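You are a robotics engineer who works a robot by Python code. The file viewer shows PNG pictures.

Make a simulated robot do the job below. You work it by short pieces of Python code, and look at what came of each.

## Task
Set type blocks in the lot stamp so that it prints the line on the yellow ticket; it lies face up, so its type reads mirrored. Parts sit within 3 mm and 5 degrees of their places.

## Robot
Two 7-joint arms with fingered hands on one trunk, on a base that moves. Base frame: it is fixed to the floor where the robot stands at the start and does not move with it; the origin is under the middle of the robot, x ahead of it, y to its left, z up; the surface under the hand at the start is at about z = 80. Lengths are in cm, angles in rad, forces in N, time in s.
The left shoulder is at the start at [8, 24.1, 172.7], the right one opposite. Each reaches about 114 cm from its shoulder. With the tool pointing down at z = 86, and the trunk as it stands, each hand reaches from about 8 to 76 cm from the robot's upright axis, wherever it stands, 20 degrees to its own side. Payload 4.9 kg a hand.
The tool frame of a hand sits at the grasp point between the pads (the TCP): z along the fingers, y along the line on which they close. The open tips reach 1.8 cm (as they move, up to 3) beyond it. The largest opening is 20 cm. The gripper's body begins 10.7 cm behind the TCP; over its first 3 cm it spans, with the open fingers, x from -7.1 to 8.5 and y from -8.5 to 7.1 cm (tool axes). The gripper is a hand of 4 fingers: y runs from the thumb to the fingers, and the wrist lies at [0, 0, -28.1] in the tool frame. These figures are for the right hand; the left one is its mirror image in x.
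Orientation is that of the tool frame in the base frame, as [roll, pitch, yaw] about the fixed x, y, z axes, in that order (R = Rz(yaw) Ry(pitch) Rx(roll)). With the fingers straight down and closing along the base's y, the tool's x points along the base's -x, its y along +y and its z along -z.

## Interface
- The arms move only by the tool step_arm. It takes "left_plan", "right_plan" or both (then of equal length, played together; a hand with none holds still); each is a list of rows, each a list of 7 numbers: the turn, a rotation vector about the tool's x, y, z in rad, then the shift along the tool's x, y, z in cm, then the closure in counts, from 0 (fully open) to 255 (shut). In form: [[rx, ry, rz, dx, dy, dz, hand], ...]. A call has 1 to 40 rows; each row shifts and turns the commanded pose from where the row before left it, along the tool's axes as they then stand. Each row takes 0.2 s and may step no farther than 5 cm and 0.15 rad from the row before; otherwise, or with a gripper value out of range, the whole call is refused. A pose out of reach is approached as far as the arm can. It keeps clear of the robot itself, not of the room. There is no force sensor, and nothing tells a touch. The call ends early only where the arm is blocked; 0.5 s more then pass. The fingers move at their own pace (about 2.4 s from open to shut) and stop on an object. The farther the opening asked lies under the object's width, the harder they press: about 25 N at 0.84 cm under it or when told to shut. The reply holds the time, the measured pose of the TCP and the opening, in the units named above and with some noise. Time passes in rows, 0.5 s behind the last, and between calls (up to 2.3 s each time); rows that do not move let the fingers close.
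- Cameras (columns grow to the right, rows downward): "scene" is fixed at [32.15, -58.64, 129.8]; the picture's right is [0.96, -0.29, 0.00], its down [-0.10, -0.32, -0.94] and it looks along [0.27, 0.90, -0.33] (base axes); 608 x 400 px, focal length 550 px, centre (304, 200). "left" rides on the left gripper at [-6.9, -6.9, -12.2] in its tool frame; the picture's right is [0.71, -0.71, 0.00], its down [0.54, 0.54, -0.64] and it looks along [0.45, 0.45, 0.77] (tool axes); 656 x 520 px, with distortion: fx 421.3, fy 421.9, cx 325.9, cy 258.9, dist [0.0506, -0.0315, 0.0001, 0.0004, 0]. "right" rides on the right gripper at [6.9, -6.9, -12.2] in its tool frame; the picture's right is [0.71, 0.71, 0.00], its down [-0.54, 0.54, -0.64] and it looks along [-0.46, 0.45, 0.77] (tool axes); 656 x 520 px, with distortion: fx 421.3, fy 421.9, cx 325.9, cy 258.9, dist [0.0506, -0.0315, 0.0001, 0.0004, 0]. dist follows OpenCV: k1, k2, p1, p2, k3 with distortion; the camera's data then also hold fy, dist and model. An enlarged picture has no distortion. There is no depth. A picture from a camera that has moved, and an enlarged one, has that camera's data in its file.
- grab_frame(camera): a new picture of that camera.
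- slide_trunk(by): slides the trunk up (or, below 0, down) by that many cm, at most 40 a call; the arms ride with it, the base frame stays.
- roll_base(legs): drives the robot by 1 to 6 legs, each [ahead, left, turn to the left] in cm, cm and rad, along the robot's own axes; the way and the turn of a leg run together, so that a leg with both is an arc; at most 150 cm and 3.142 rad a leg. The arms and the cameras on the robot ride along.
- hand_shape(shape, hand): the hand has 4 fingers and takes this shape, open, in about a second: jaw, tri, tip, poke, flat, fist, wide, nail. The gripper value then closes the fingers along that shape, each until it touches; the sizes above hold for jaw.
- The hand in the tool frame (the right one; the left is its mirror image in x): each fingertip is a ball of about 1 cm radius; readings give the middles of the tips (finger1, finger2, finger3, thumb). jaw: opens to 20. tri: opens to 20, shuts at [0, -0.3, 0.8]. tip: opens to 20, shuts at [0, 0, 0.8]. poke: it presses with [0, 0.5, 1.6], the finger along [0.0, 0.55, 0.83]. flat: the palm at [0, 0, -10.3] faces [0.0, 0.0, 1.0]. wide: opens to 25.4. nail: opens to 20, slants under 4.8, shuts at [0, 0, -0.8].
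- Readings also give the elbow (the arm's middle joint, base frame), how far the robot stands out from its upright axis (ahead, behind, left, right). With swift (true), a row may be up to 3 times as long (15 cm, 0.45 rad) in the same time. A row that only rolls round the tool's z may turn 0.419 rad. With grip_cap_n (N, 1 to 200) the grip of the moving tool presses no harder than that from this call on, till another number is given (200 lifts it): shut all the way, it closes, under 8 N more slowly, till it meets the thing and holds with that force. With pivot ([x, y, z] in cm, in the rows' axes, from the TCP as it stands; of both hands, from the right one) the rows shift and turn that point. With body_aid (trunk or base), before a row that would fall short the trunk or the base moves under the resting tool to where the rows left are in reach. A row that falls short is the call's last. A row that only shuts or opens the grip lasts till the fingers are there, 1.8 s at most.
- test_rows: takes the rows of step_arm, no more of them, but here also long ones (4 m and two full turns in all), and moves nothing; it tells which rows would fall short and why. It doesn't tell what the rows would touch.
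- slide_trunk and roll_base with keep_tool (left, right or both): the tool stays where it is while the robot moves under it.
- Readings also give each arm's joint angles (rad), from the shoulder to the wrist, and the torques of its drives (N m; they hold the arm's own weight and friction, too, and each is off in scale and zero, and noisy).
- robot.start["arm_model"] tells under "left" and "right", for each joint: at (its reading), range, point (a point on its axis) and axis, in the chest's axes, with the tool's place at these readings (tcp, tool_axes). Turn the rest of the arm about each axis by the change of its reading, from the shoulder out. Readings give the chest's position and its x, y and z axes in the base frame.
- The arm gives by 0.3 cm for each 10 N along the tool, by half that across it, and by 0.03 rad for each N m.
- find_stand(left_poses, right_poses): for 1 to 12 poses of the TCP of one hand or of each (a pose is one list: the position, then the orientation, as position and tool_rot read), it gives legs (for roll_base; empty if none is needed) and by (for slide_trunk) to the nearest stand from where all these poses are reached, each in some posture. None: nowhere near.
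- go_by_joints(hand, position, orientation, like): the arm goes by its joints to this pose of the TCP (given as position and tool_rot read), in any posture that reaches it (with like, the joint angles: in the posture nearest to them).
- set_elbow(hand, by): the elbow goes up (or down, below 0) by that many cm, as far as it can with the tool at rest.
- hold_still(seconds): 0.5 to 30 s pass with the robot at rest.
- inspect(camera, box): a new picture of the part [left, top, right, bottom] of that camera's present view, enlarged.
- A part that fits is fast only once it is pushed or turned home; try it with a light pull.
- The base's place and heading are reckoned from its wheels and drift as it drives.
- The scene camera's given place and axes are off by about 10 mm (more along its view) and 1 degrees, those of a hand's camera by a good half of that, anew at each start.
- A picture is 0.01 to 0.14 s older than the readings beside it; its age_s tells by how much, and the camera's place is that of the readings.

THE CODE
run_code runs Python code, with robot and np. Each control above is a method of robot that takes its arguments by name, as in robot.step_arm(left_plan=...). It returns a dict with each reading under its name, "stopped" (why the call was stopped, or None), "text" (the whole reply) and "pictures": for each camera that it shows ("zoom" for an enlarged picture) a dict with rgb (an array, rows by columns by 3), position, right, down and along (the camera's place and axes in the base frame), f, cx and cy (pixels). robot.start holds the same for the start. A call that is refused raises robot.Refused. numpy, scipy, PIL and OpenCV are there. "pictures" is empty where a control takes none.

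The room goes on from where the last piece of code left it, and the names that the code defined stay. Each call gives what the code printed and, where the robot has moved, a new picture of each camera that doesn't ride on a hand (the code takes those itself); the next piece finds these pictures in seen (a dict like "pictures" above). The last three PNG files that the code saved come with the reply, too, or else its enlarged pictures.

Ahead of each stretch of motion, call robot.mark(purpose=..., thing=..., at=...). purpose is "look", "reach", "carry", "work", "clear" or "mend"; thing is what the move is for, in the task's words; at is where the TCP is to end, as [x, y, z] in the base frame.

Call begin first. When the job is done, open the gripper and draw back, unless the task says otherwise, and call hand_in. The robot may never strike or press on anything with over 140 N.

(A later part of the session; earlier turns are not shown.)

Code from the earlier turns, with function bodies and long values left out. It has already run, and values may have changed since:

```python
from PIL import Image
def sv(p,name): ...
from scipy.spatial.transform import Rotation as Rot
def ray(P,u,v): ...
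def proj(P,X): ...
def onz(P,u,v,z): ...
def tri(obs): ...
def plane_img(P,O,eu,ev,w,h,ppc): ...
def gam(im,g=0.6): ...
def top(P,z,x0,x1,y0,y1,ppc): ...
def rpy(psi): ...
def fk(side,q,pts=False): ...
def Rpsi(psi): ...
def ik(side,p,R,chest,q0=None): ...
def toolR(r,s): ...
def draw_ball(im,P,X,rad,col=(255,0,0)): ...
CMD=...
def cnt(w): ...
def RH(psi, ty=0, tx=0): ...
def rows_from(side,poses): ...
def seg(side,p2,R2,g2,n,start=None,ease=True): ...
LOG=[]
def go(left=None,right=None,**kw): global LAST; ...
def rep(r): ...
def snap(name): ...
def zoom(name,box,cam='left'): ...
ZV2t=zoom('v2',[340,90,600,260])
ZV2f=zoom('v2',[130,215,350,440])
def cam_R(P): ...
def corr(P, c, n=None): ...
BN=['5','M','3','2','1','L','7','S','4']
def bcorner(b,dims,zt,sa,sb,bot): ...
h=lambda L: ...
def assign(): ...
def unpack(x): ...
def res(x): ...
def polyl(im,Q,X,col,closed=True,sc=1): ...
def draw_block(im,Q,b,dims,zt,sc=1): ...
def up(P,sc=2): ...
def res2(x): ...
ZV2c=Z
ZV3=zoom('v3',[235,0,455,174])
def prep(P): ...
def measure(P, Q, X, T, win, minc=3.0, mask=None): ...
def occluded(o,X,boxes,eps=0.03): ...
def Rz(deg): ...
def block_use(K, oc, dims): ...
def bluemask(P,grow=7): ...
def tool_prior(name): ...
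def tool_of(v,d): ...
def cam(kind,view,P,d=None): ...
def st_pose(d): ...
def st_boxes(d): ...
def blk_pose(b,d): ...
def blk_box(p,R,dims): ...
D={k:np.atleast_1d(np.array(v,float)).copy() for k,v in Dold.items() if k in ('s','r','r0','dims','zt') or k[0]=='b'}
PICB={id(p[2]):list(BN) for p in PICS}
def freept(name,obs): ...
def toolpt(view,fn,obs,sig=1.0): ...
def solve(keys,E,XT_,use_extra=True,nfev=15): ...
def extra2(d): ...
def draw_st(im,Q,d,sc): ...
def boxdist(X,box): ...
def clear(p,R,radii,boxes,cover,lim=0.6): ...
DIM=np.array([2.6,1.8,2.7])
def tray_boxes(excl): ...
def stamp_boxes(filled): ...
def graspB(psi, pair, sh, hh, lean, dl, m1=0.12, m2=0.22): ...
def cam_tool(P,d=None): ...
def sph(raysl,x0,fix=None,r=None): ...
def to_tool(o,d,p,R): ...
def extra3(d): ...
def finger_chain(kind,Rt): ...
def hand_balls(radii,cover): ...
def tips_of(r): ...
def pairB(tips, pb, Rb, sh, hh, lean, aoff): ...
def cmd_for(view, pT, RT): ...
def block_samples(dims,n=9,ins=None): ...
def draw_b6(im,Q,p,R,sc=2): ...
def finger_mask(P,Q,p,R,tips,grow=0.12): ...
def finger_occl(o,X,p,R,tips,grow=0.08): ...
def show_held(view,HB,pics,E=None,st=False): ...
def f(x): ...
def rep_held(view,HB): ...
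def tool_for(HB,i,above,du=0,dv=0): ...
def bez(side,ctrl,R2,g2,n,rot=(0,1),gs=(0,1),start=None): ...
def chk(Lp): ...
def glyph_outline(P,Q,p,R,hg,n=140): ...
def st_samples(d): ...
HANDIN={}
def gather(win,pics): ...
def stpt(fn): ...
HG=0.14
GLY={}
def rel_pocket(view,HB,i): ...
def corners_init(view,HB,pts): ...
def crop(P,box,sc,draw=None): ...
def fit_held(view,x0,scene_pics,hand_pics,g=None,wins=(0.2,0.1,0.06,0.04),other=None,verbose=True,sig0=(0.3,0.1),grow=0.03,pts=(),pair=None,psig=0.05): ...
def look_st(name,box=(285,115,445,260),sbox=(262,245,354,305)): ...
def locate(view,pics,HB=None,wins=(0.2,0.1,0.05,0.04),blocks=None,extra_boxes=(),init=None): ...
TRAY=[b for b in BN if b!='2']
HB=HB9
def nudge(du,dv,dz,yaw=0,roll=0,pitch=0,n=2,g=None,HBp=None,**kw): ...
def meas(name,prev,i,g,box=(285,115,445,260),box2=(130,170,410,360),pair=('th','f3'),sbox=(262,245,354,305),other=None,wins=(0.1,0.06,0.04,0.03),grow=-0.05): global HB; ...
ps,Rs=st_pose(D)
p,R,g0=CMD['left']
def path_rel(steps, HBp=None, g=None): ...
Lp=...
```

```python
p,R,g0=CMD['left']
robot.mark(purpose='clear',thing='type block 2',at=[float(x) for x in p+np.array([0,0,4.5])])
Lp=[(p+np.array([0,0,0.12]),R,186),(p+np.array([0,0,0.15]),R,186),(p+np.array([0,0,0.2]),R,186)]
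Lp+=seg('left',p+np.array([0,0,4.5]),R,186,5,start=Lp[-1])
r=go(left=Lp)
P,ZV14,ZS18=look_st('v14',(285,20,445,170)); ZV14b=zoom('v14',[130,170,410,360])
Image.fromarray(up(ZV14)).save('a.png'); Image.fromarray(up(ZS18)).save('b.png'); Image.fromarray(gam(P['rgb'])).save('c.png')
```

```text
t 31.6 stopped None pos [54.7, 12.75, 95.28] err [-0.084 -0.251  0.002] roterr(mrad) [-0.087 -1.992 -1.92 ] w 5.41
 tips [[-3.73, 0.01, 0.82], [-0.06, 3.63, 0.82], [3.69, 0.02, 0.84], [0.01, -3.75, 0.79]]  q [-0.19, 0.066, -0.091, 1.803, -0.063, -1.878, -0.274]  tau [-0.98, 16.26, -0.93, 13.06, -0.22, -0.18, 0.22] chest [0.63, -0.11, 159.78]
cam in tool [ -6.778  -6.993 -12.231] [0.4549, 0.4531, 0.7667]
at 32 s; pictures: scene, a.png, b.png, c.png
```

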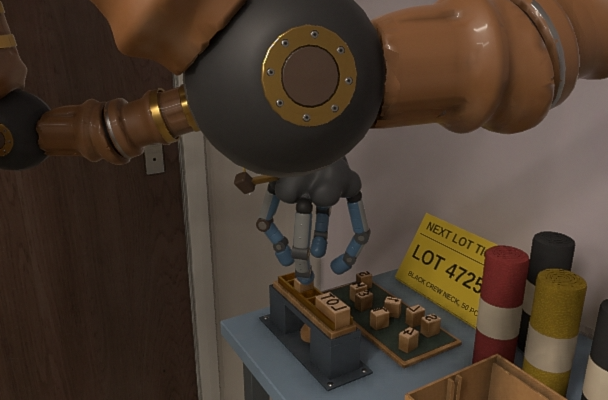

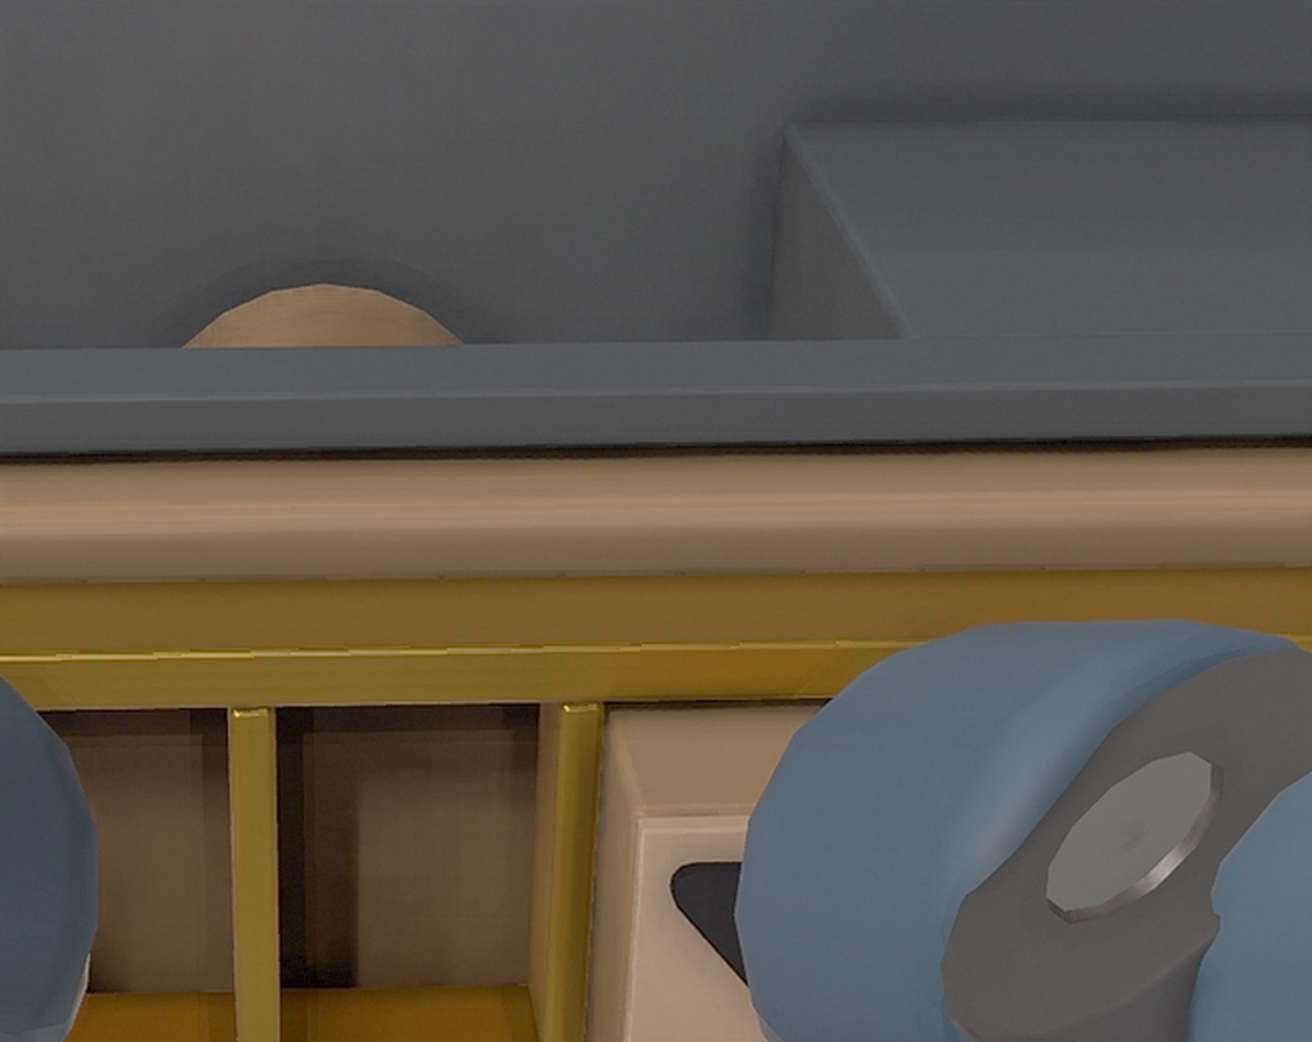

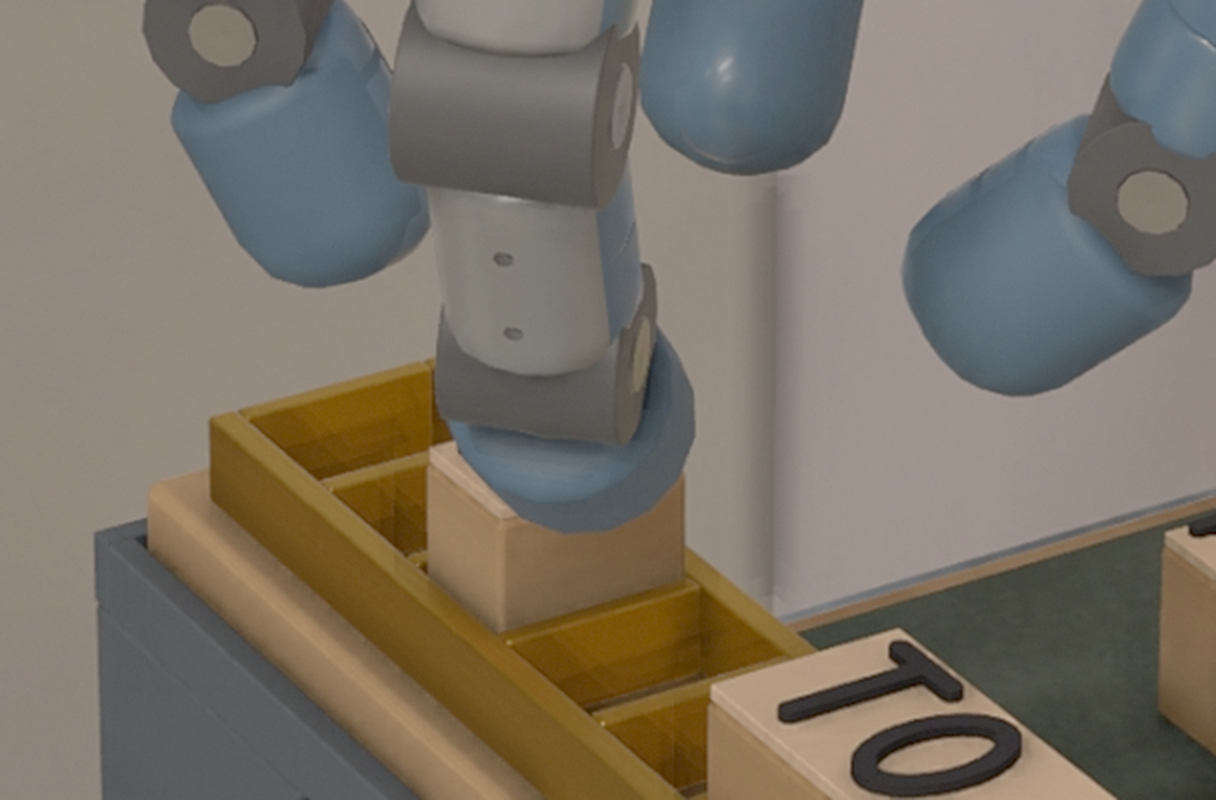

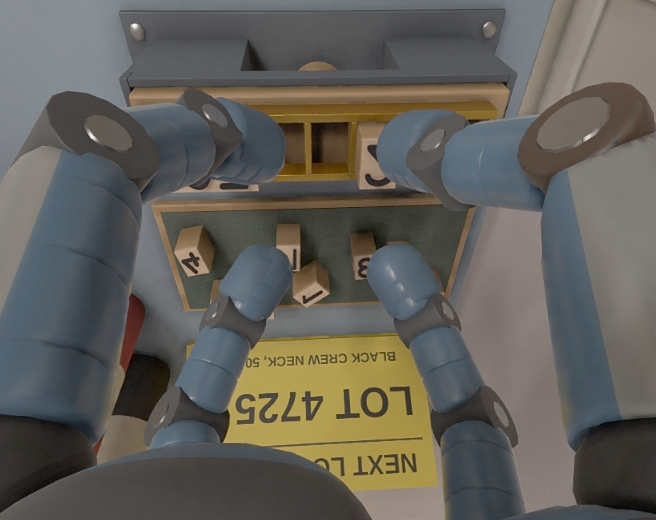

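```python
FILLED={3:'2'}
def placed_boxes():
    p,R=st_pose(D); return [blk_box(p+R@np.array([0,(i-3)*D['sd'][0],D['sd'][4]]),R,D['dims']+np.array([0,0,0.0])) for i in FILLED]
ZV14c=zoom('v14',[255,95,410,215])
locate('v14',[(ZV14b,'b')],None,init='v13',wins=(0.2,0.1,0.05))
for P_ in (ZV14,ZV14c,ZS18): HANDIN[id(P_)]=('v14',placed_boxes())
st_old=D['st'].copy()
for win in (0.08,0.05):
    E=gather(win,[('l','v14',ZV14,'s'),('l','v14',ZV14c,'s'),('s',None,ZS18,'s')]); s=solve(['st'],E,[],use_extra=False)
print(s.cost,D['st']-st_old)
pT,RT=tool_of('v14',D); ps,Rs=st_pose(D)
H0=(RT.T@(ps+Rs@np.array([0,0,1.62])-pT),RT.T@Rs)
H2,E=fit_held('v14',H0,[ZS18],[ZV14c],'2',wins=(0.1,0.05,0.03),sig0=(0.3,0.03)); print('top over rim',Rs.T@(pT+RT@H2[0]-ps),Rot.from_matrix(Rs.T@RT@H2[1]).as_euler('xyz',degrees=True))
show_held('v14',H2,[('s',ZS18),('l',ZV14c)],E,st=True)
def stamp_boxes(filled):
    p,R=st_pose(D); pitch=D['sd'][0]; lh=1.65+0.14
    B={'LOT':(p+R@np.array([0,-8.35,0.35]),R,[1.3,2.75,1.44]),'rails':(p+R@np.array([0,-2.7,-0.525]),R,[1.75,8.35,0.525]),'wood':(p+R@np.array([0,-2.7,-1.6]),R,[2.35,9.2,0.55]),'stand':(p+R@np.array([0,-2.7,-5.3]),R,[2.8,9.8,3.6])}
    for i in filled: B['p%d'%i]=blk_box(p+R@np.array([0,(i-3)*pitch,lh]),R,DIM)
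    return B
def world_boxes(excl):
    B=tray_boxes([b for b in BN if b not in TRAY]+list(excl)); B['floor']=lambda X:np.where((X[:,:2]-np.array([42,23.5]))@np.array([-0.235,0.972])<1,X[:,2]-81.2,9)
    for k in list(B):
        if k in BN: c,R,hs=B[k]; B[k]=(c+np.array([0,0,0.07]),R,hs+np.array([0,0,0.07]))
    B['roll']=lambda X:np.hypot(np.maximum(np.linalg.norm(X[:,:2]-ROLL[:2],axis=1)-ROLL[3],0),np.maximum(X[:,2]-ROLL[2],0))
    B.update(stamp_boxes(list(FILLED))); return B
ROLL=np.array([78.8,-0.1,98.5,2.95])
def path_clear(Lp,excl=(),w0=None,lim=0.8,held=None):
    B=world_boxes(excl); w=w0 if w0 is not None else 20*(1-CMD['left'][2]/255); worst={}
    for j,(p,R,g) in enumerate(Lp):
        wt=20*(1-g/255) if held is None else 2.3
        w=w+np.clip(wt-w,-1.5,1.5) if held is None else 2.3
        for k,v in clear(p,R,{'f1':14.35,'f3':14.35,'f2':w/2+1,'th':w/2+1},B,False,lim).items():
            if v<worst.get(k,(9,))[0]: worst[k]=(v,j)
        if held is not None:
            cs=np.array([[a*1.3,b*0.9,-2.73] for a in(1,0,-1) for b in (1,0,-1)]); X=p+(held[0]+cs@held[1].T)@R.T
            for k,b in B.items():
                v=round(float((boxdist(X,b) if not callable(b) else b(X)).min()),2)
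                if v<lim and v<worst.get('blk-'+k,(9,))[0]: worst['blk-'+k]=(v,j)
    print('closest',worst)
def tip_grasp(b,flip,tilt,hh=0.45,lat=0,dl=0,aoff=0):
    # tilt>0 raises the spare finger on the right (-y) side
    pb,Rb=blk_pose(b,D); psi=D['b'+b][2]+(180 if flip else 0)+dl; R=RH(psi)
    ax=R[:,1]*np.sign(R[0,1]); R=Rot.from_rotvec(-ax*np.radians(tilt)).as_matrix()@R
    side=np.array([-ax[1],ax[0],0])
    return pb+side*lat+ax*aoff+np.array([0,0,-hh])-R@np.array([0,0,0.8]),R
pg,Rg=tip_grasp('5',False,3.0)
print(clear(pg,Rg,{'f1':14.35,'f3':14.35,'f2':2.75,'th':2.75},world_boxes([]),False,1.5))
BIAS=np.array([-0.13,-0.04,0.07])
p0=CMD['left'][0]; ph=pg+np.array([0,0,3.5])-BIAS
Lp=bez('left',[p0+[6,6,2],ph+[-1,-1,5.5],ph],Rg,cnt(3.5),14,gs=(0,0.01)); chk(Lp); path_clear(Lp,w0=20,lim=2)
```

```text
locate 6.0 [('b3', 37), ('b1', 52), ('bL', 33), ('bS', 4), ('b4', 54)] d [-0.002  0.137  0.056] [ 0.54  -0.197  0.736] true-cmd [-0.115 -0.033  0.066] [ 0.679 -1.85  -0.608]
8.649338880667798 [ 0.03  -0.009  0.012 -0.122  0.    -0.001]
held cost 17.6 n [45, 168] sd [0.011 0.006 0.012] [0.18  0.247 0.27 ]
top over rim [ 0.01  -0.059  1.602] [ 2.701 -1.011 -0.468]
{'f1-7': 0.96, 'f2-5': 0.45, 'f2-floor': 1.15, 'th-5': 0.45, 'th-M': 1.24, 'th-floor': 1.15}
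rows 14 max turn 0.064 max step 2.24
closest {}
at 32 s; pictures: a.png, b.png
```

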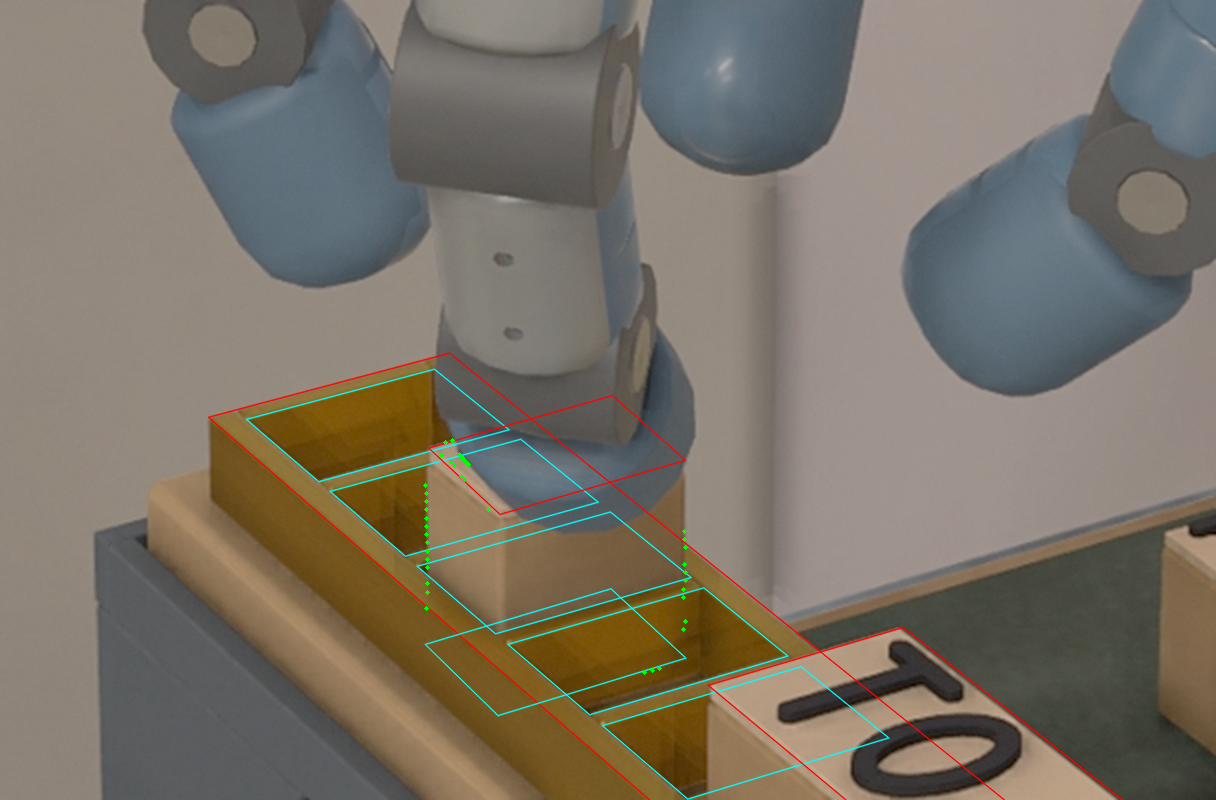

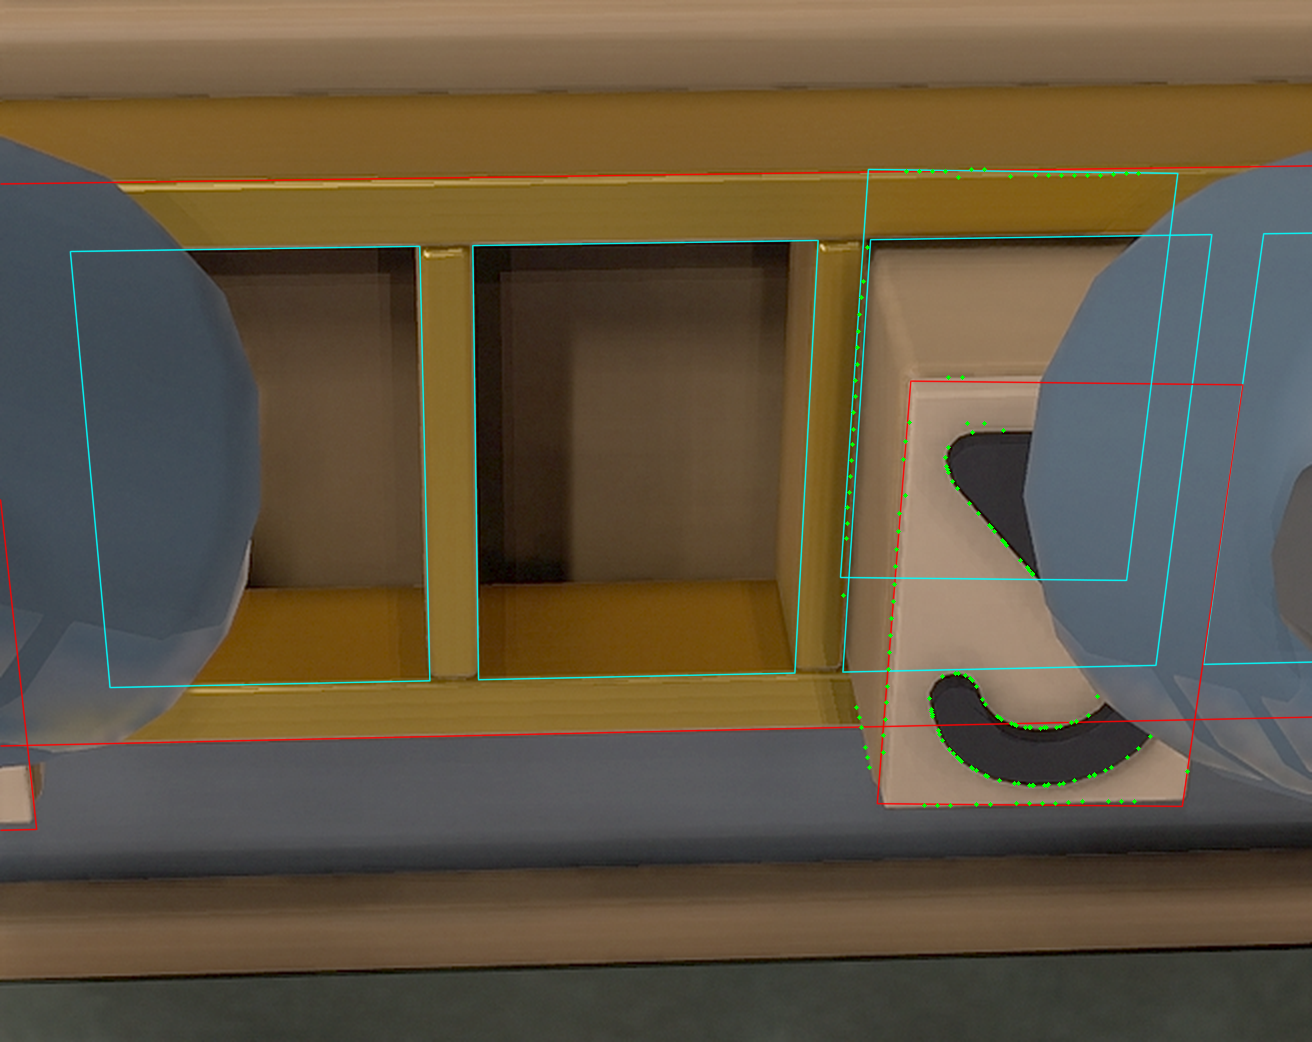

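```python
robot.mark(purpose='reach',thing='type block 5',at=[float(x) for x in pg])
r=robot.hand_shape(shape='tip',hand='left'); LAST=r; CMD['left'][2]=0; rep(r)
Lp=bez('left',[p0+[6,6,2],ph+[-1,-1,5.5],ph],Rg,cnt(3.5),14,gs=(0,0.01))
r=go(left=Lp)
P=snap('v15'); D['v15']=np.zeros(6); Image.fromarray(gam(P['rgb'])).save('a.png')
```

```text
t 32.5 stopped None pos [54.68, 12.75, 95.27] err [-0.104 -0.251 -0.008] roterr(mrad) [ 0.077  0.235 -1.799] w 18.89
 tips [[-13.46, 0.01, -0.36], [-0.04, 10.83, 0.91], [13.81, 0.0, -0.56], [-0.02, -10.9, 0.81]]  q [-0.19, 0.066, -0.091, 1.801, -0.065, -1.878, -0.274]  tau [-0.62, 16.16, -0.51, 13.02, -0.1, 0.0, 0.2] chest [0.63, -0.11, 159.79]
t 35.8 stopped None pos [69.02, 26.45, 87.67] err [-0.268 -0.111  0.094] roterr(mrad) [-0.331 -1.682 -2.324] w 3.85
 tips [[-14.31, 0.0, -1.08], [-0.05, 2.38, 0.63], [14.65, 0.0, -1.4], [0.01, -2.92, 0.71]]  q [-0.024, 0.342, 0.127, 1.257, 0.01, -1.587, 0.093]  tau [-1.45, 24.31, -1.3, 13.65, 0.14, -0.02, 0.13] chest [0.72, 0.02, 159.82]
cam in tool [ -6.84   -6.821 -12.196] [0.4555, 0.4532, 0.7663]
at 36 s; pictures: scene, a.png
```

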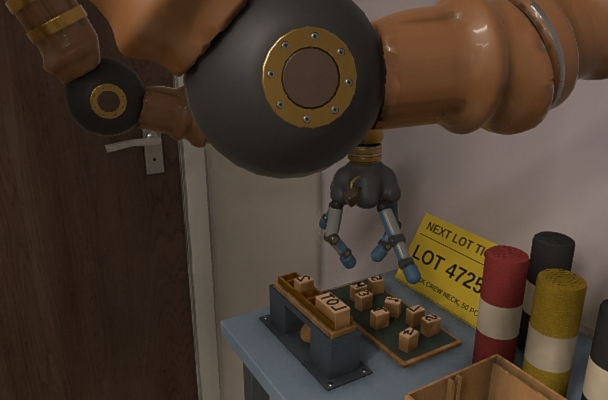

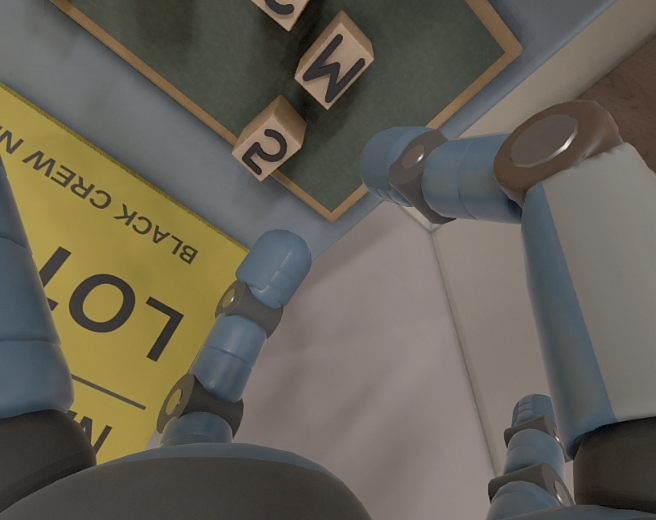

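```python
ZV15=zoom('v15',[215,0,415,190]); ZS19=zoom(None,[345,265,437,325],'scene'); ZS20=zoom(None,[360,290,460,356],'scene')
for P_,k,v,fn in ((ZV15,'l','v15','a'),(ZS19,'s',None,'b'),(ZS20,'s',None,'c')):
    im=up(P_)
    for b in TRAY: draw_b6(im,cam(k,v,P_),*blk_pose(b,D))
    Image.fromarray(im).save(fn+'.png')
```

```text
at 36 s; pictures: a.png, b.png, c.png
```

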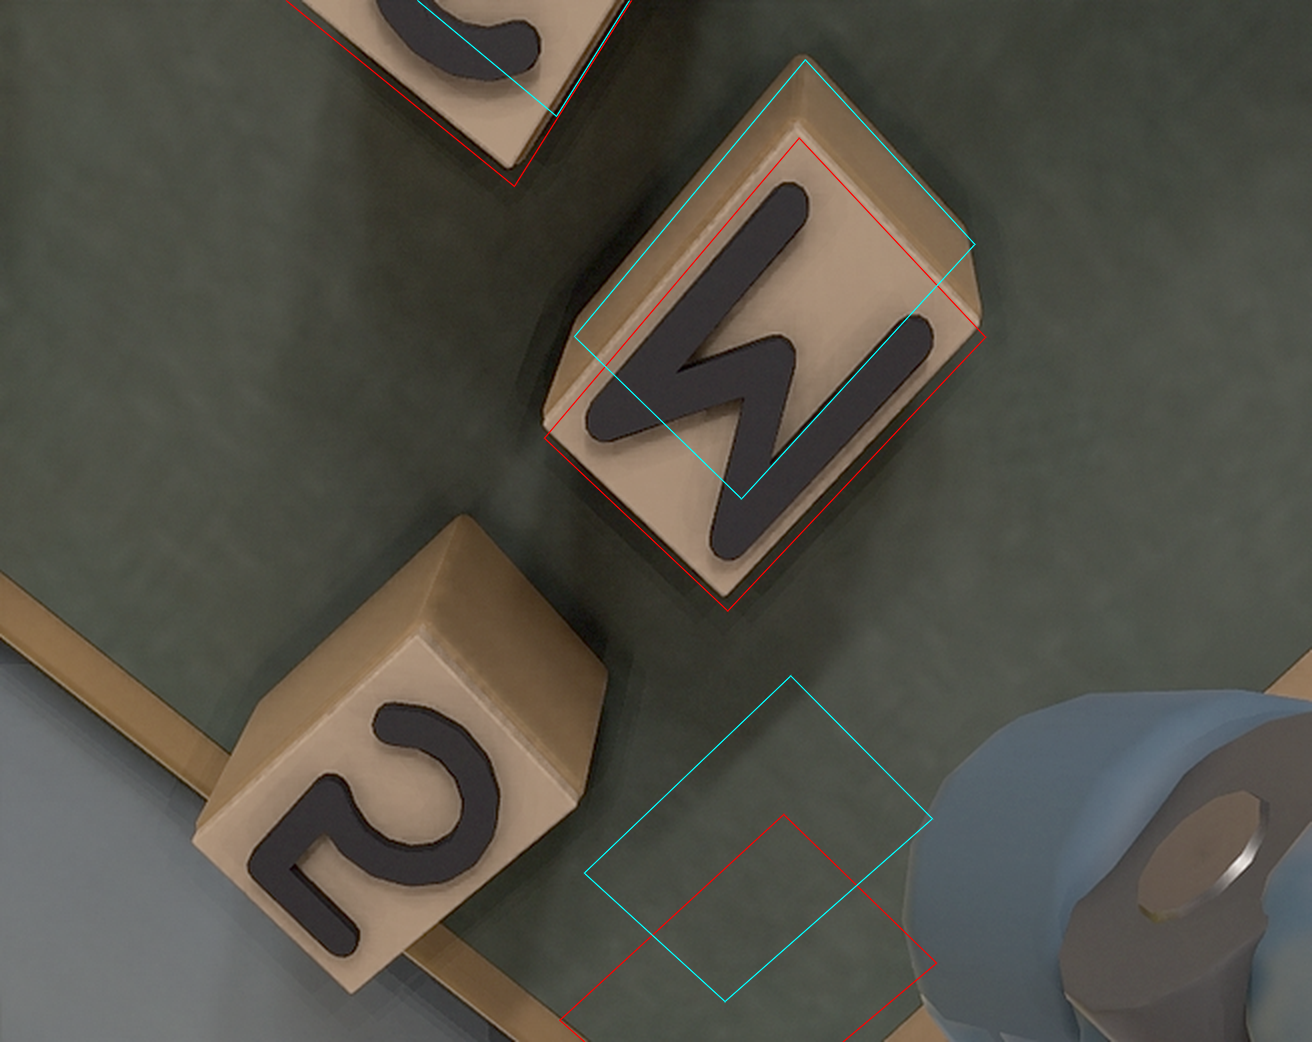

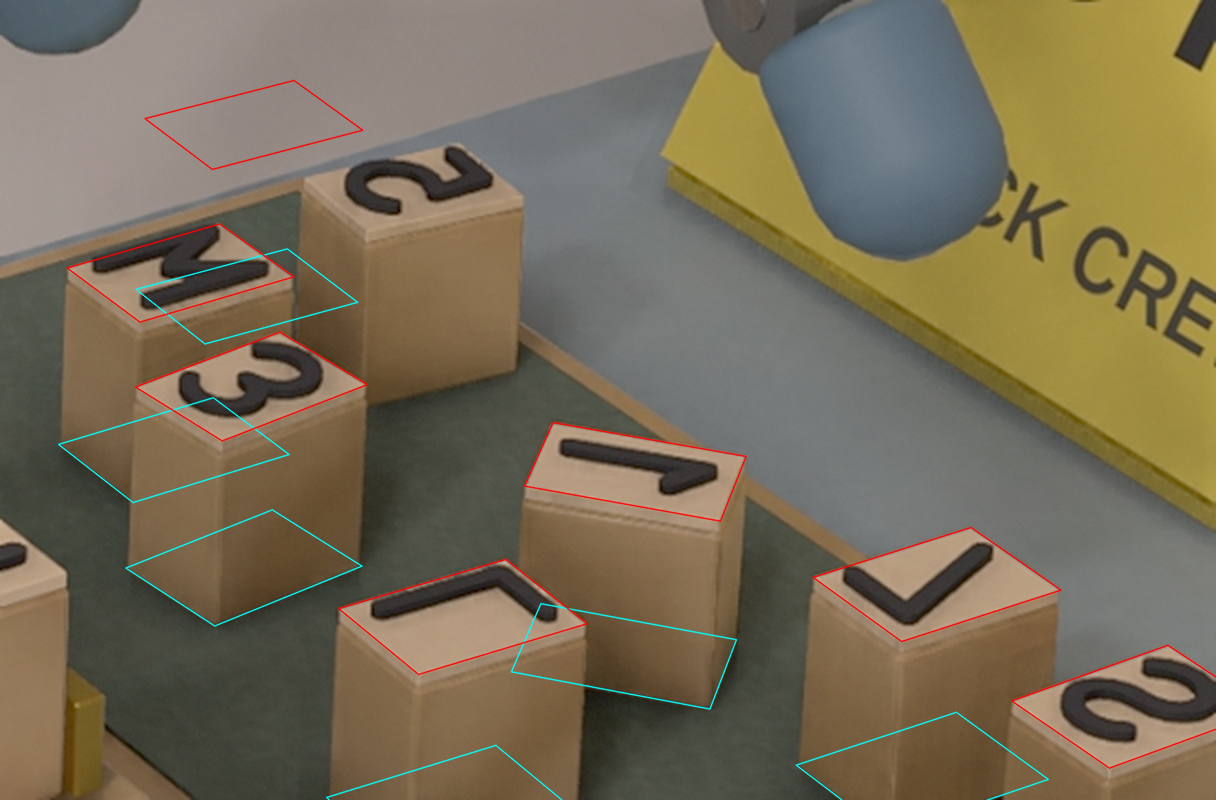

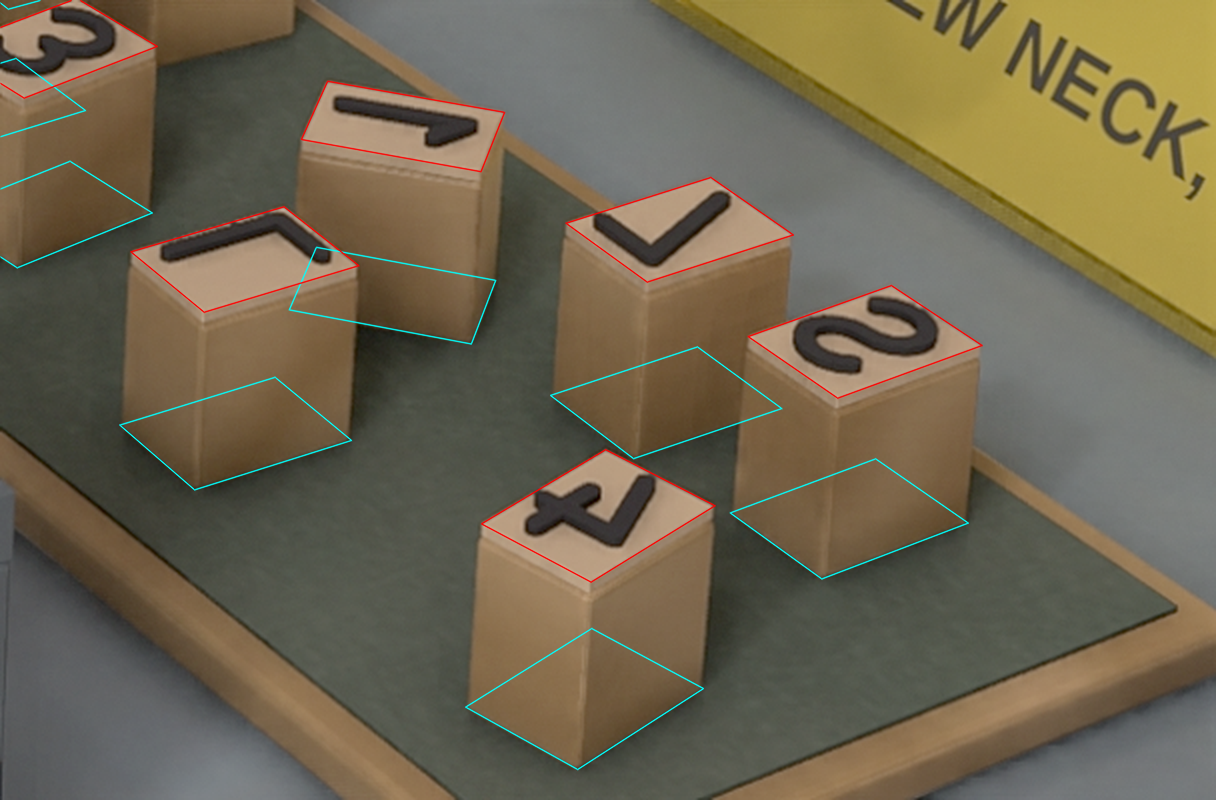

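```python
B5old=D['b5'].copy()
GLY['5']=tuple(np.vstack(x) for x in zip(*[glyph_outline(P,cam('l',v,P),*blk_pose('5',D),HG,110) for v,P in (('v3',ZV3),('v2',ZV2c))]))
locate('v15',[(ZV15,'b')],None,blocks=['M','3'],wins=(0.2,0.1,0.05))
Q=cam('l','v15',ZV15); cs=np.array([onz(Q,*h([pt])[0],D['zt'][0]) for pt in [(420,637),(193,840),(351,993),(578,802)]])
a=(cs[1]+cs[2]-cs[0]-cs[3]); D['b5']=np.array([*cs.mean(0)[:2],np.degrees(np.arctan2(a[1],a[0]))]); print(D['b5'])
PICB[id(ZV15)]=['M','3','5']; PICB[id(ZS19)]=['M','3','5','1','L','7']; HANDIN[id(ZS19)]=('v15',[])
for win in (0.08,0.04):
    E=gather(win,[('l','v15',ZV15,'b'),('s',None,ZS19,'b')]); s=solve(['v15','b5'],E,[],use_extra=False)
print(s.cost,D['b5'],D['b5']-B5old,D['v15'])
pb,Rb=blk_pose('5',D); pm,Rm_=blk_pose('M',D)
for c in [(1,1),(1,-1)]: print('M corner in 5 frame',Rb.T@(bcorner(D['bM'],DIM,D['zt'][0],*c,0)-pb))
WB=world_boxes(['5'])
def skew(yth,yf2,hh=0.45,tilt=3):
    # ball middles at contact, in the block frame: thumb at the near end, finger 2 at the far end
    xt=-1.3-(np.sqrt(1-(abs(yth)-0.9)**2) if abs(yth)>0.9 else 1.0)
    a,b=np.array([xt,yth,-hh]),np.array([2.3,yf2,-hh]); d=Rb@(b-a); R=RH(np.degrees(np.arctan2(d[1],d[0])))
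    R=Rot.from_rotvec(-R[:,1]*np.radians(tilt)).as_matrix()@R
    return pb+Rb@((a+b)/2)-R@np.array([0,0,0.8]),R,np.linalg.norm(d)/2
for yth,yf2 in ((0,0),(0.7,0.3),(0.8,-0.3),(1.1,-0.2),(1.3,-0.3),(1.45,-0.4)):
    p,R,rad=skew(yth,yf2)
    ps,Rs=st_pose(D); p2=ps+Rs@np.array([0,D['sd'][0],1.62])+Rs@Rb.T@(p-pb)
    print(yth,yf2,round(rad,2),clear(p,R,{'f1':14.35,'f3':14.35,'f2':rad+0.2,'th':rad+0.2},WB,False,0.8),clear(p2,Rs@Rb.T@R,{'f1':14.35,'f3':14.35,'f2':rad-0.1,'th':rad-0.1},stamp_boxes([3]),False,0.5))
```

```text
locate 2.2 [('bM', 60), ('b3', 10)] d [0.026 0.09  0.017] [0.211 0.045 0.048] true-cmd [-0.227  0.011  0.098] [-0.261 -1.807 -0.677]
[70.721 23.864  6.441]
9.576306787856511 [70.727 23.85   6.623] [ 1.561 -2.631 -4.241] [0.026 0.09  0.018 0.    0.    0.   ]
M corner in 5 frame [-3.1    0.431  0.   ]
M corner in 5 frame [-2.906 -1.358  0.   ]
0 0 2.3 {'th-M': -0.72} {'f2-rails': 0.25, 'th-rails': 0.25}
0.7 0.3 2.31 {'th-M': -0.53} {'f2-rails': 0.25, 'th-rails': 0.25}
0.8 -0.3 2.36 {'th-M': -0.39} {'f2-rails': 0.25, 'f2-p3': 0.35, 'th-rails': 0.25}
1.1 -0.2 2.38 {'th-M': -0.1} {'f2-rails': 0.25, 'f2-p3': 0.43, 'th-rails': 0.25}
1.3 -0.3 2.4 {'th-M': 0.14} {'f2-rails': 0.26, 'f2-p3': 0.36, 'th-rails': 0.23}
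1.45 -0.4 2.4 {'th-M': 0.34} {'f2-rails': 0.26, 'f2-p3': 0.29, 'th-rails': 0.21}
at 36 s; pictures: none, as the robot has not moved
```

```python
pg,Rg,rad=skew(1.36,-0.12); print(rad,clear(pg,Rg,{'f1':14.35,'f3':14.35,'f2':rad+0.22,'th':rad+0.22},WB,False,1.0))
robot.mark(purpose='reach',thing='type block 5',at=[float(x) for x in pg])
pc,Rc=cmd_for('v15',pg+np.array([0,0,2.2]),Rg)
Lp=seg('left',pc,Rc,214,6); chk(Lp); path_clear(Lp,lim=1.0)
r=go(left=Lp)
P=snap('v16'); D['v16']=np.zeros(6); ZV16=zoom('v16',[230,60,470,260])
locate('v16',[(ZV16,'b')],None,init='v15',blocks=['M','3','5'],wins=(0.2,0.1,0.05))
pT,RT=tool_of('v16',D)
for k,t in tips_of(LAST).items(): print(k,Rb.T@(pT+RT@t-pb))
im=up(ZV16)
for b in TRAY: draw_b6(im,cam('l','v16',ZV16),*blk_pose(b,D))
Image.fromarray(im).save('a.png')
```

```text
2.3628275534601473 {'th-M': 0.2}
rows 6 max turn 0.082 max step 0.62
closest {'th-5': (0.83, 5)}
t 37.5 stopped None pos [70.7, 24.46, 86.34] err [-0.247 -0.043  0.093] roterr(mrad) [ 1.378  2.635 -3.708] w 3.11
 tips [[-14.48, 0.03, -1.23], [-0.01, 2.37, 0.67], [14.43, 0.04, -1.11], [0.0, -2.37, 0.75]]  q [-0.005, 0.407, 0.052, 1.127, 0.028, -1.546, -0.25]  tau [0.11, 26.26, -0.92, 13.33, 0.06, -0.15, 0.16] chest [0.73, 0.0, 159.82]
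cam in tool [ -6.831  -6.7   -12.207] [0.4548, 0.4544, 0.7659]
locate 2.6 [('bM', 30), ('b5', 53)] d [0.021 0.028 0.017] [ 0.241 -0.105  0.788] true-cmd [-0.13  -0.006  0.104] [ 1.415  2.059 -2.164]
f1 [ -4.331 -13.047   4.518]
f2 [ 2.396 -0.154  1.876]
f3 [ 4.755 14.352  2.929]
th [-2.101  1.343  1.815]
at 38 s; pictures: scene, a.png
```

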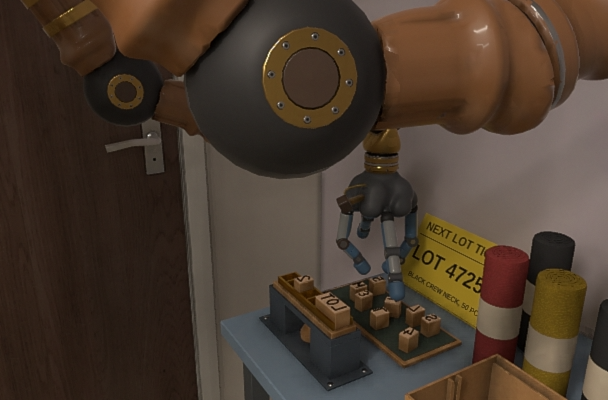

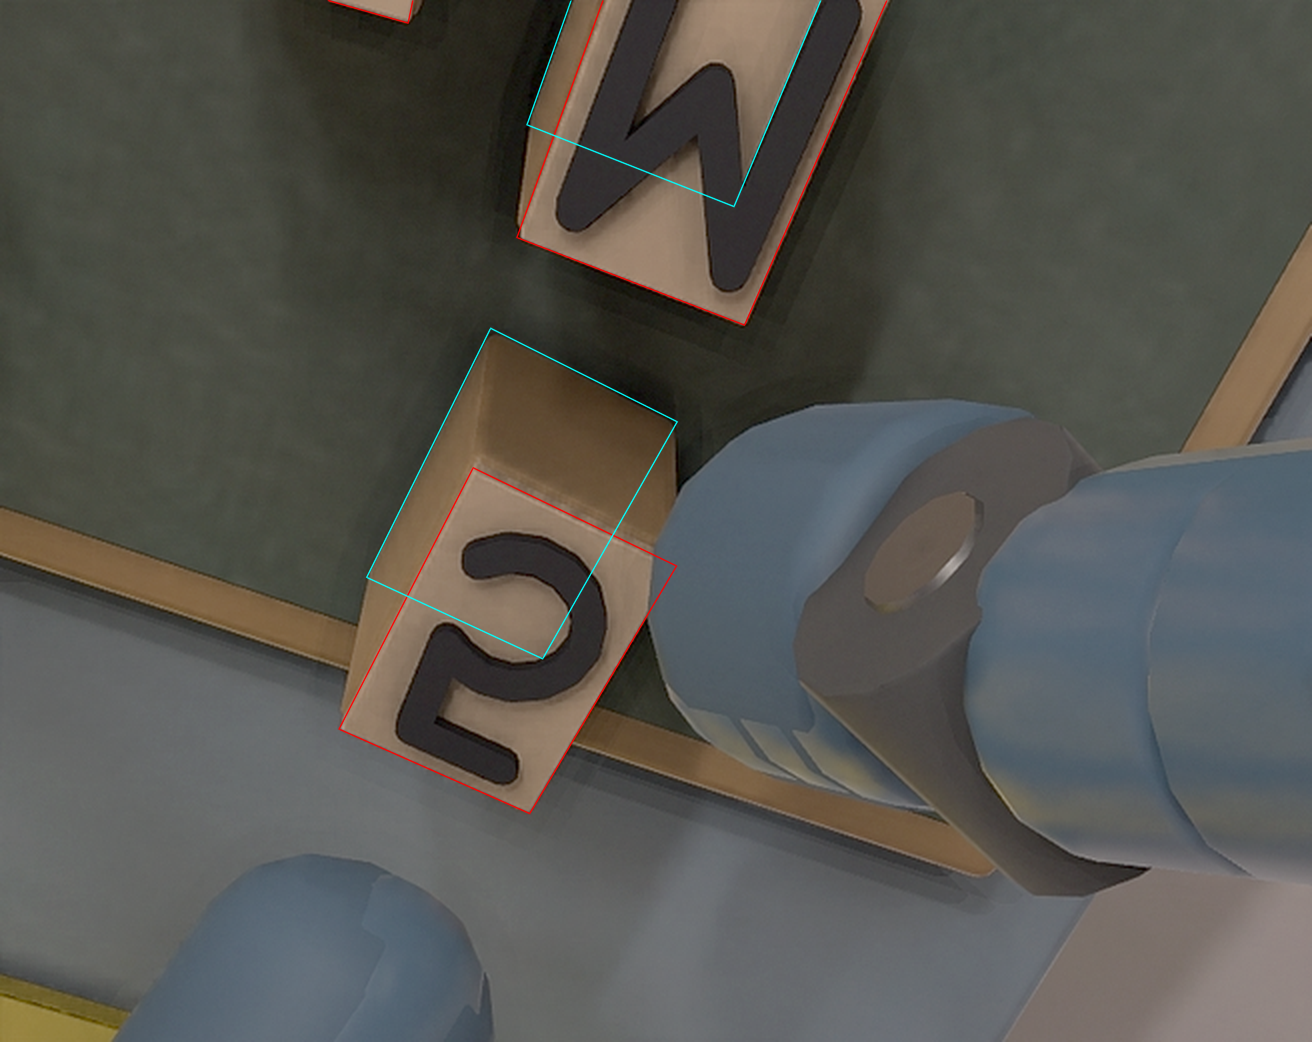

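```python
ZV16f=zoom('v16',[200,100,480,330]); Image.fromarray(up(ZV16f)).save('a.png')
for nm,Z,pts in (('th v16',ZV16,[(815,405),(735,430),(680,485),(655,545),(650,615),(668,685),(708,740)]),('th v2',ZV2t,[(230,312),(150,338),(95,385),(62,450),(55,520),(72,585),(110,640)]),
                 ('f2 v16',ZV16,[(215,893),(255,863),(315,853),(385,866),(440,900),(478,960),(493,1015)]),('f2 v2',ZV2f,[(745,100),(780,66),(835,53),(900,66),(960,105),(990,160),(997,205)])):
    print(nm,sph([ray(cam_tool(Z),*pt) for pt in h(pts)],[0,-2.8 if nm[0]=='t' else 2.8,0.8],fix=0,r=1.27))
for nm,Z,pt in (('th v16',ZV16,(921,549)),('th v2',ZV2t,(310,465))):
    o,dd=ray(cam_tool(Z),*h([pt])[0]); print(nm,o+dd*(-D['cw'][0]-o[0])/dd[0])
for r_,_,_ in LOG: print(r_['t'],r_['left_shape'],r_['left_width'],r_['left_fingertips'][1],r_['left_fingertips'][3])
```

```text
th v16 (array([ 0.  , -2.67,  0.63,  1.25]), np.float64(0.018))
th v2 (array([ 0.  , -2.79,  0.71,  1.25]), np.float64(0.01))
f2 v16 (array([0.  , 2.52, 0.62, 1.25]), np.float64(0.035))
f2 v2 (array([0.  , 2.8 , 0.72, 1.25]), np.float64(0.044))
th v16 [-1.043 -3.87  -1.682]
th v2 [-1.043 -3.892 -1.614]
4.7 tip 3.12 [-0.02, 2.22, 0.68] [-0.02, -2.47, 0.8]
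6.8 tip 2.94 [0.01, 2.39, 0.75] [-0.02, -2.47, 0.8]
7.7 tri 18.94 [-0.02, 10.76, 0.83] [0.1, -10.78, 0.93]
11.7 tri 3.32 [0.05, 2.51, 0.84] [-0.06, -2.74, 0.79]
16.4 tri 5.06 [-0.04, 3.5, 0.81] [-0.05, -3.54, 0.83]
17.8 tri 5.06 [-0.04, 3.5, 0.81] [-0.05, -3.54, 0.83]
19.3 tri 4.13 [-0.03, 2.19, 0.39] [-0.03, -2.87, 0.64]
20.8 tri 3.98 [-0.03, 2.19, 0.39] [0.0, -2.71, 0.73]
24.3 tri 4.09 [-0.02, 2.92, 0.79] [-0.04, -3.05, 0.81]
25.6 tri 4.03 [-0.02, 2.92, 0.79] [-0.04, -3.05, 0.81]
26.3 tri 4.03 [-0.02, 2.92, 0.79] [-0.04, -3.05, 0.81]
27.2 tri 4.08 [-0.02, 2.92, 0.79] [-0.04, -3.05, 0.81]
28.6 tri 4.11 [-0.02, 2.92, 0.79] [-0.04, -3.05, 0.81]
29.6 tri 4.12 [-0.02, 2.92, 0.79] [-0.04, -3.05, 0.81]
31.6 tri 5.41 [-0.06, 3.63, 0.82] [0.01, -3.75, 0.79]
32.5 tip 18.89 [-0.04, 10.83, 0.91] [-0.02, -10.9, 0.81]
35.8 tip 3.85 [-0.05, 2.38, 0.63] [0.01, -2.92, 0.71]
37.5 tip 3.11 [-0.01, 2.37, 0.67] [0.0, -2.37, 0.75]
at 38 s; pictures: a.png
```

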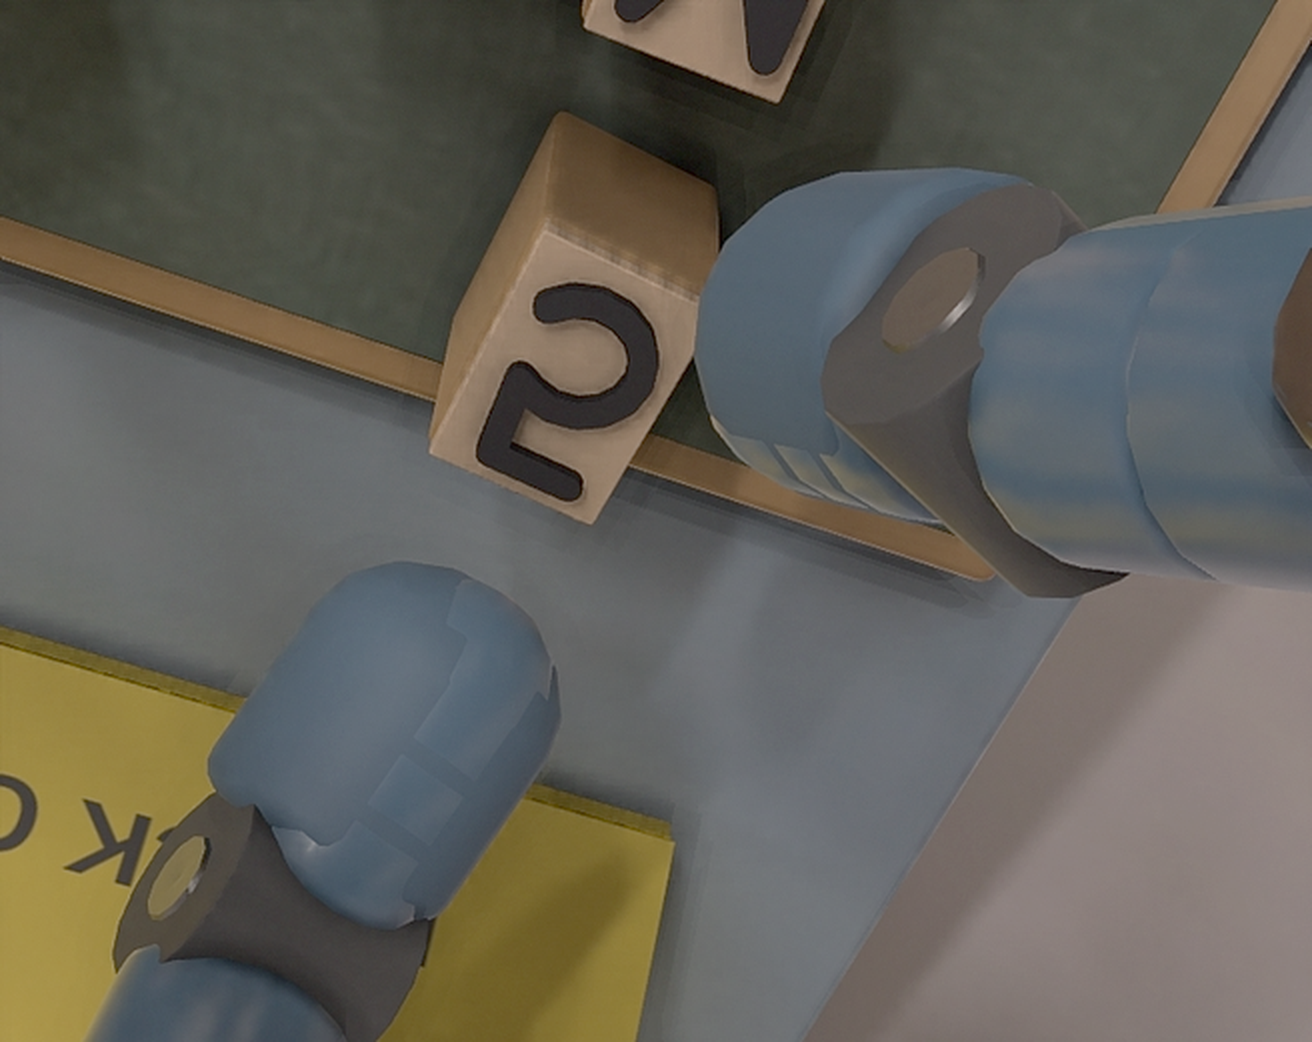

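```python
pg,Rg,rad=skew(1.38,-0.12,hh=0.5)
for rr_ in (2.6,2.8,3.0): print(rr_,clear(pg,Rg,{'f1':14.35,'f3':14.35,'f2':rr_,'th':rr_},WB,False,1.0))
pc,Rc=cmd_for('v16',pg,Rg); p0=CMD['left'][0]
Lp=seg('left',pc+np.array([0,0,1.6]),Rc,209,4); Lp=[(a,b,209) for a,b,c in Lp]; Lp+=seg('left',pc,Rc,209,4,start=Lp[-1])
r=go(left=Lp)
P=snap('v17'); D['v17']=np.zeros(6); ZV17=zoom('v17',[230,90,470,290])
HANDIN[id(ZV17)]=('v17',[])
locate('v17',[(ZV17,'b')],None,init='v16',blocks=['M','3','5'],wins=(0.2,0.1,0.05))
pT,RT=tool_of('v17',D)
for k,t in tips_of(LAST).items(): print(k,Rb.T@(pT+RT@t-pb))
im=up(ZV17)
for b in TRAY: draw_b6(im,cam('l','v17',ZV17),*blk_pose(b,D))
Image.fromarray(im).save('a.png')
```

```text
2.6 {'th-M': 0.22}
2.8 {'th-M': 0.2}
3.0 {'th-M': 0.19}
t 39.5 stopped None pos [70.79, 24.44, 83.93] err [-0.065 -0.09  -0.062] roterr(mrad) [ 2.23  -0.76   0.858] w 3.6
 tips [[-14.62, 0.0, -1.3], [0.01, 2.78, 0.81], [14.38, -0.04, -1.17], [-0.03, -2.86, 0.78]]  q [-0.003, 0.414, 0.054, 1.059, 0.031, -1.478, -0.253]  tau [-0.97, 25.97, -1.59, 13.47, 0.01, 0.02, 0.18] chest [0.71, 0.01, 159.82]
cam in tool [ -6.822  -6.894 -12.286] [0.453, 0.4552, 0.7665]
locate 1.4 [('bM', 24), ('b5', 57)] d [-0.01   0.049 -0.001] [ 0.037 -0.013  0.126] true-cmd [-0.071 -0.02  -0.033] [ 1.544 -1.075  0.74 ]
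f1 [ -4.45  -13.143   2.214]
f2 [ 2.763 -0.257 -0.639]
f3 [ 4.635 14.349  0.588]
th [-2.602  1.482 -0.624]
at 40 s; pictures: scene, a.png
```

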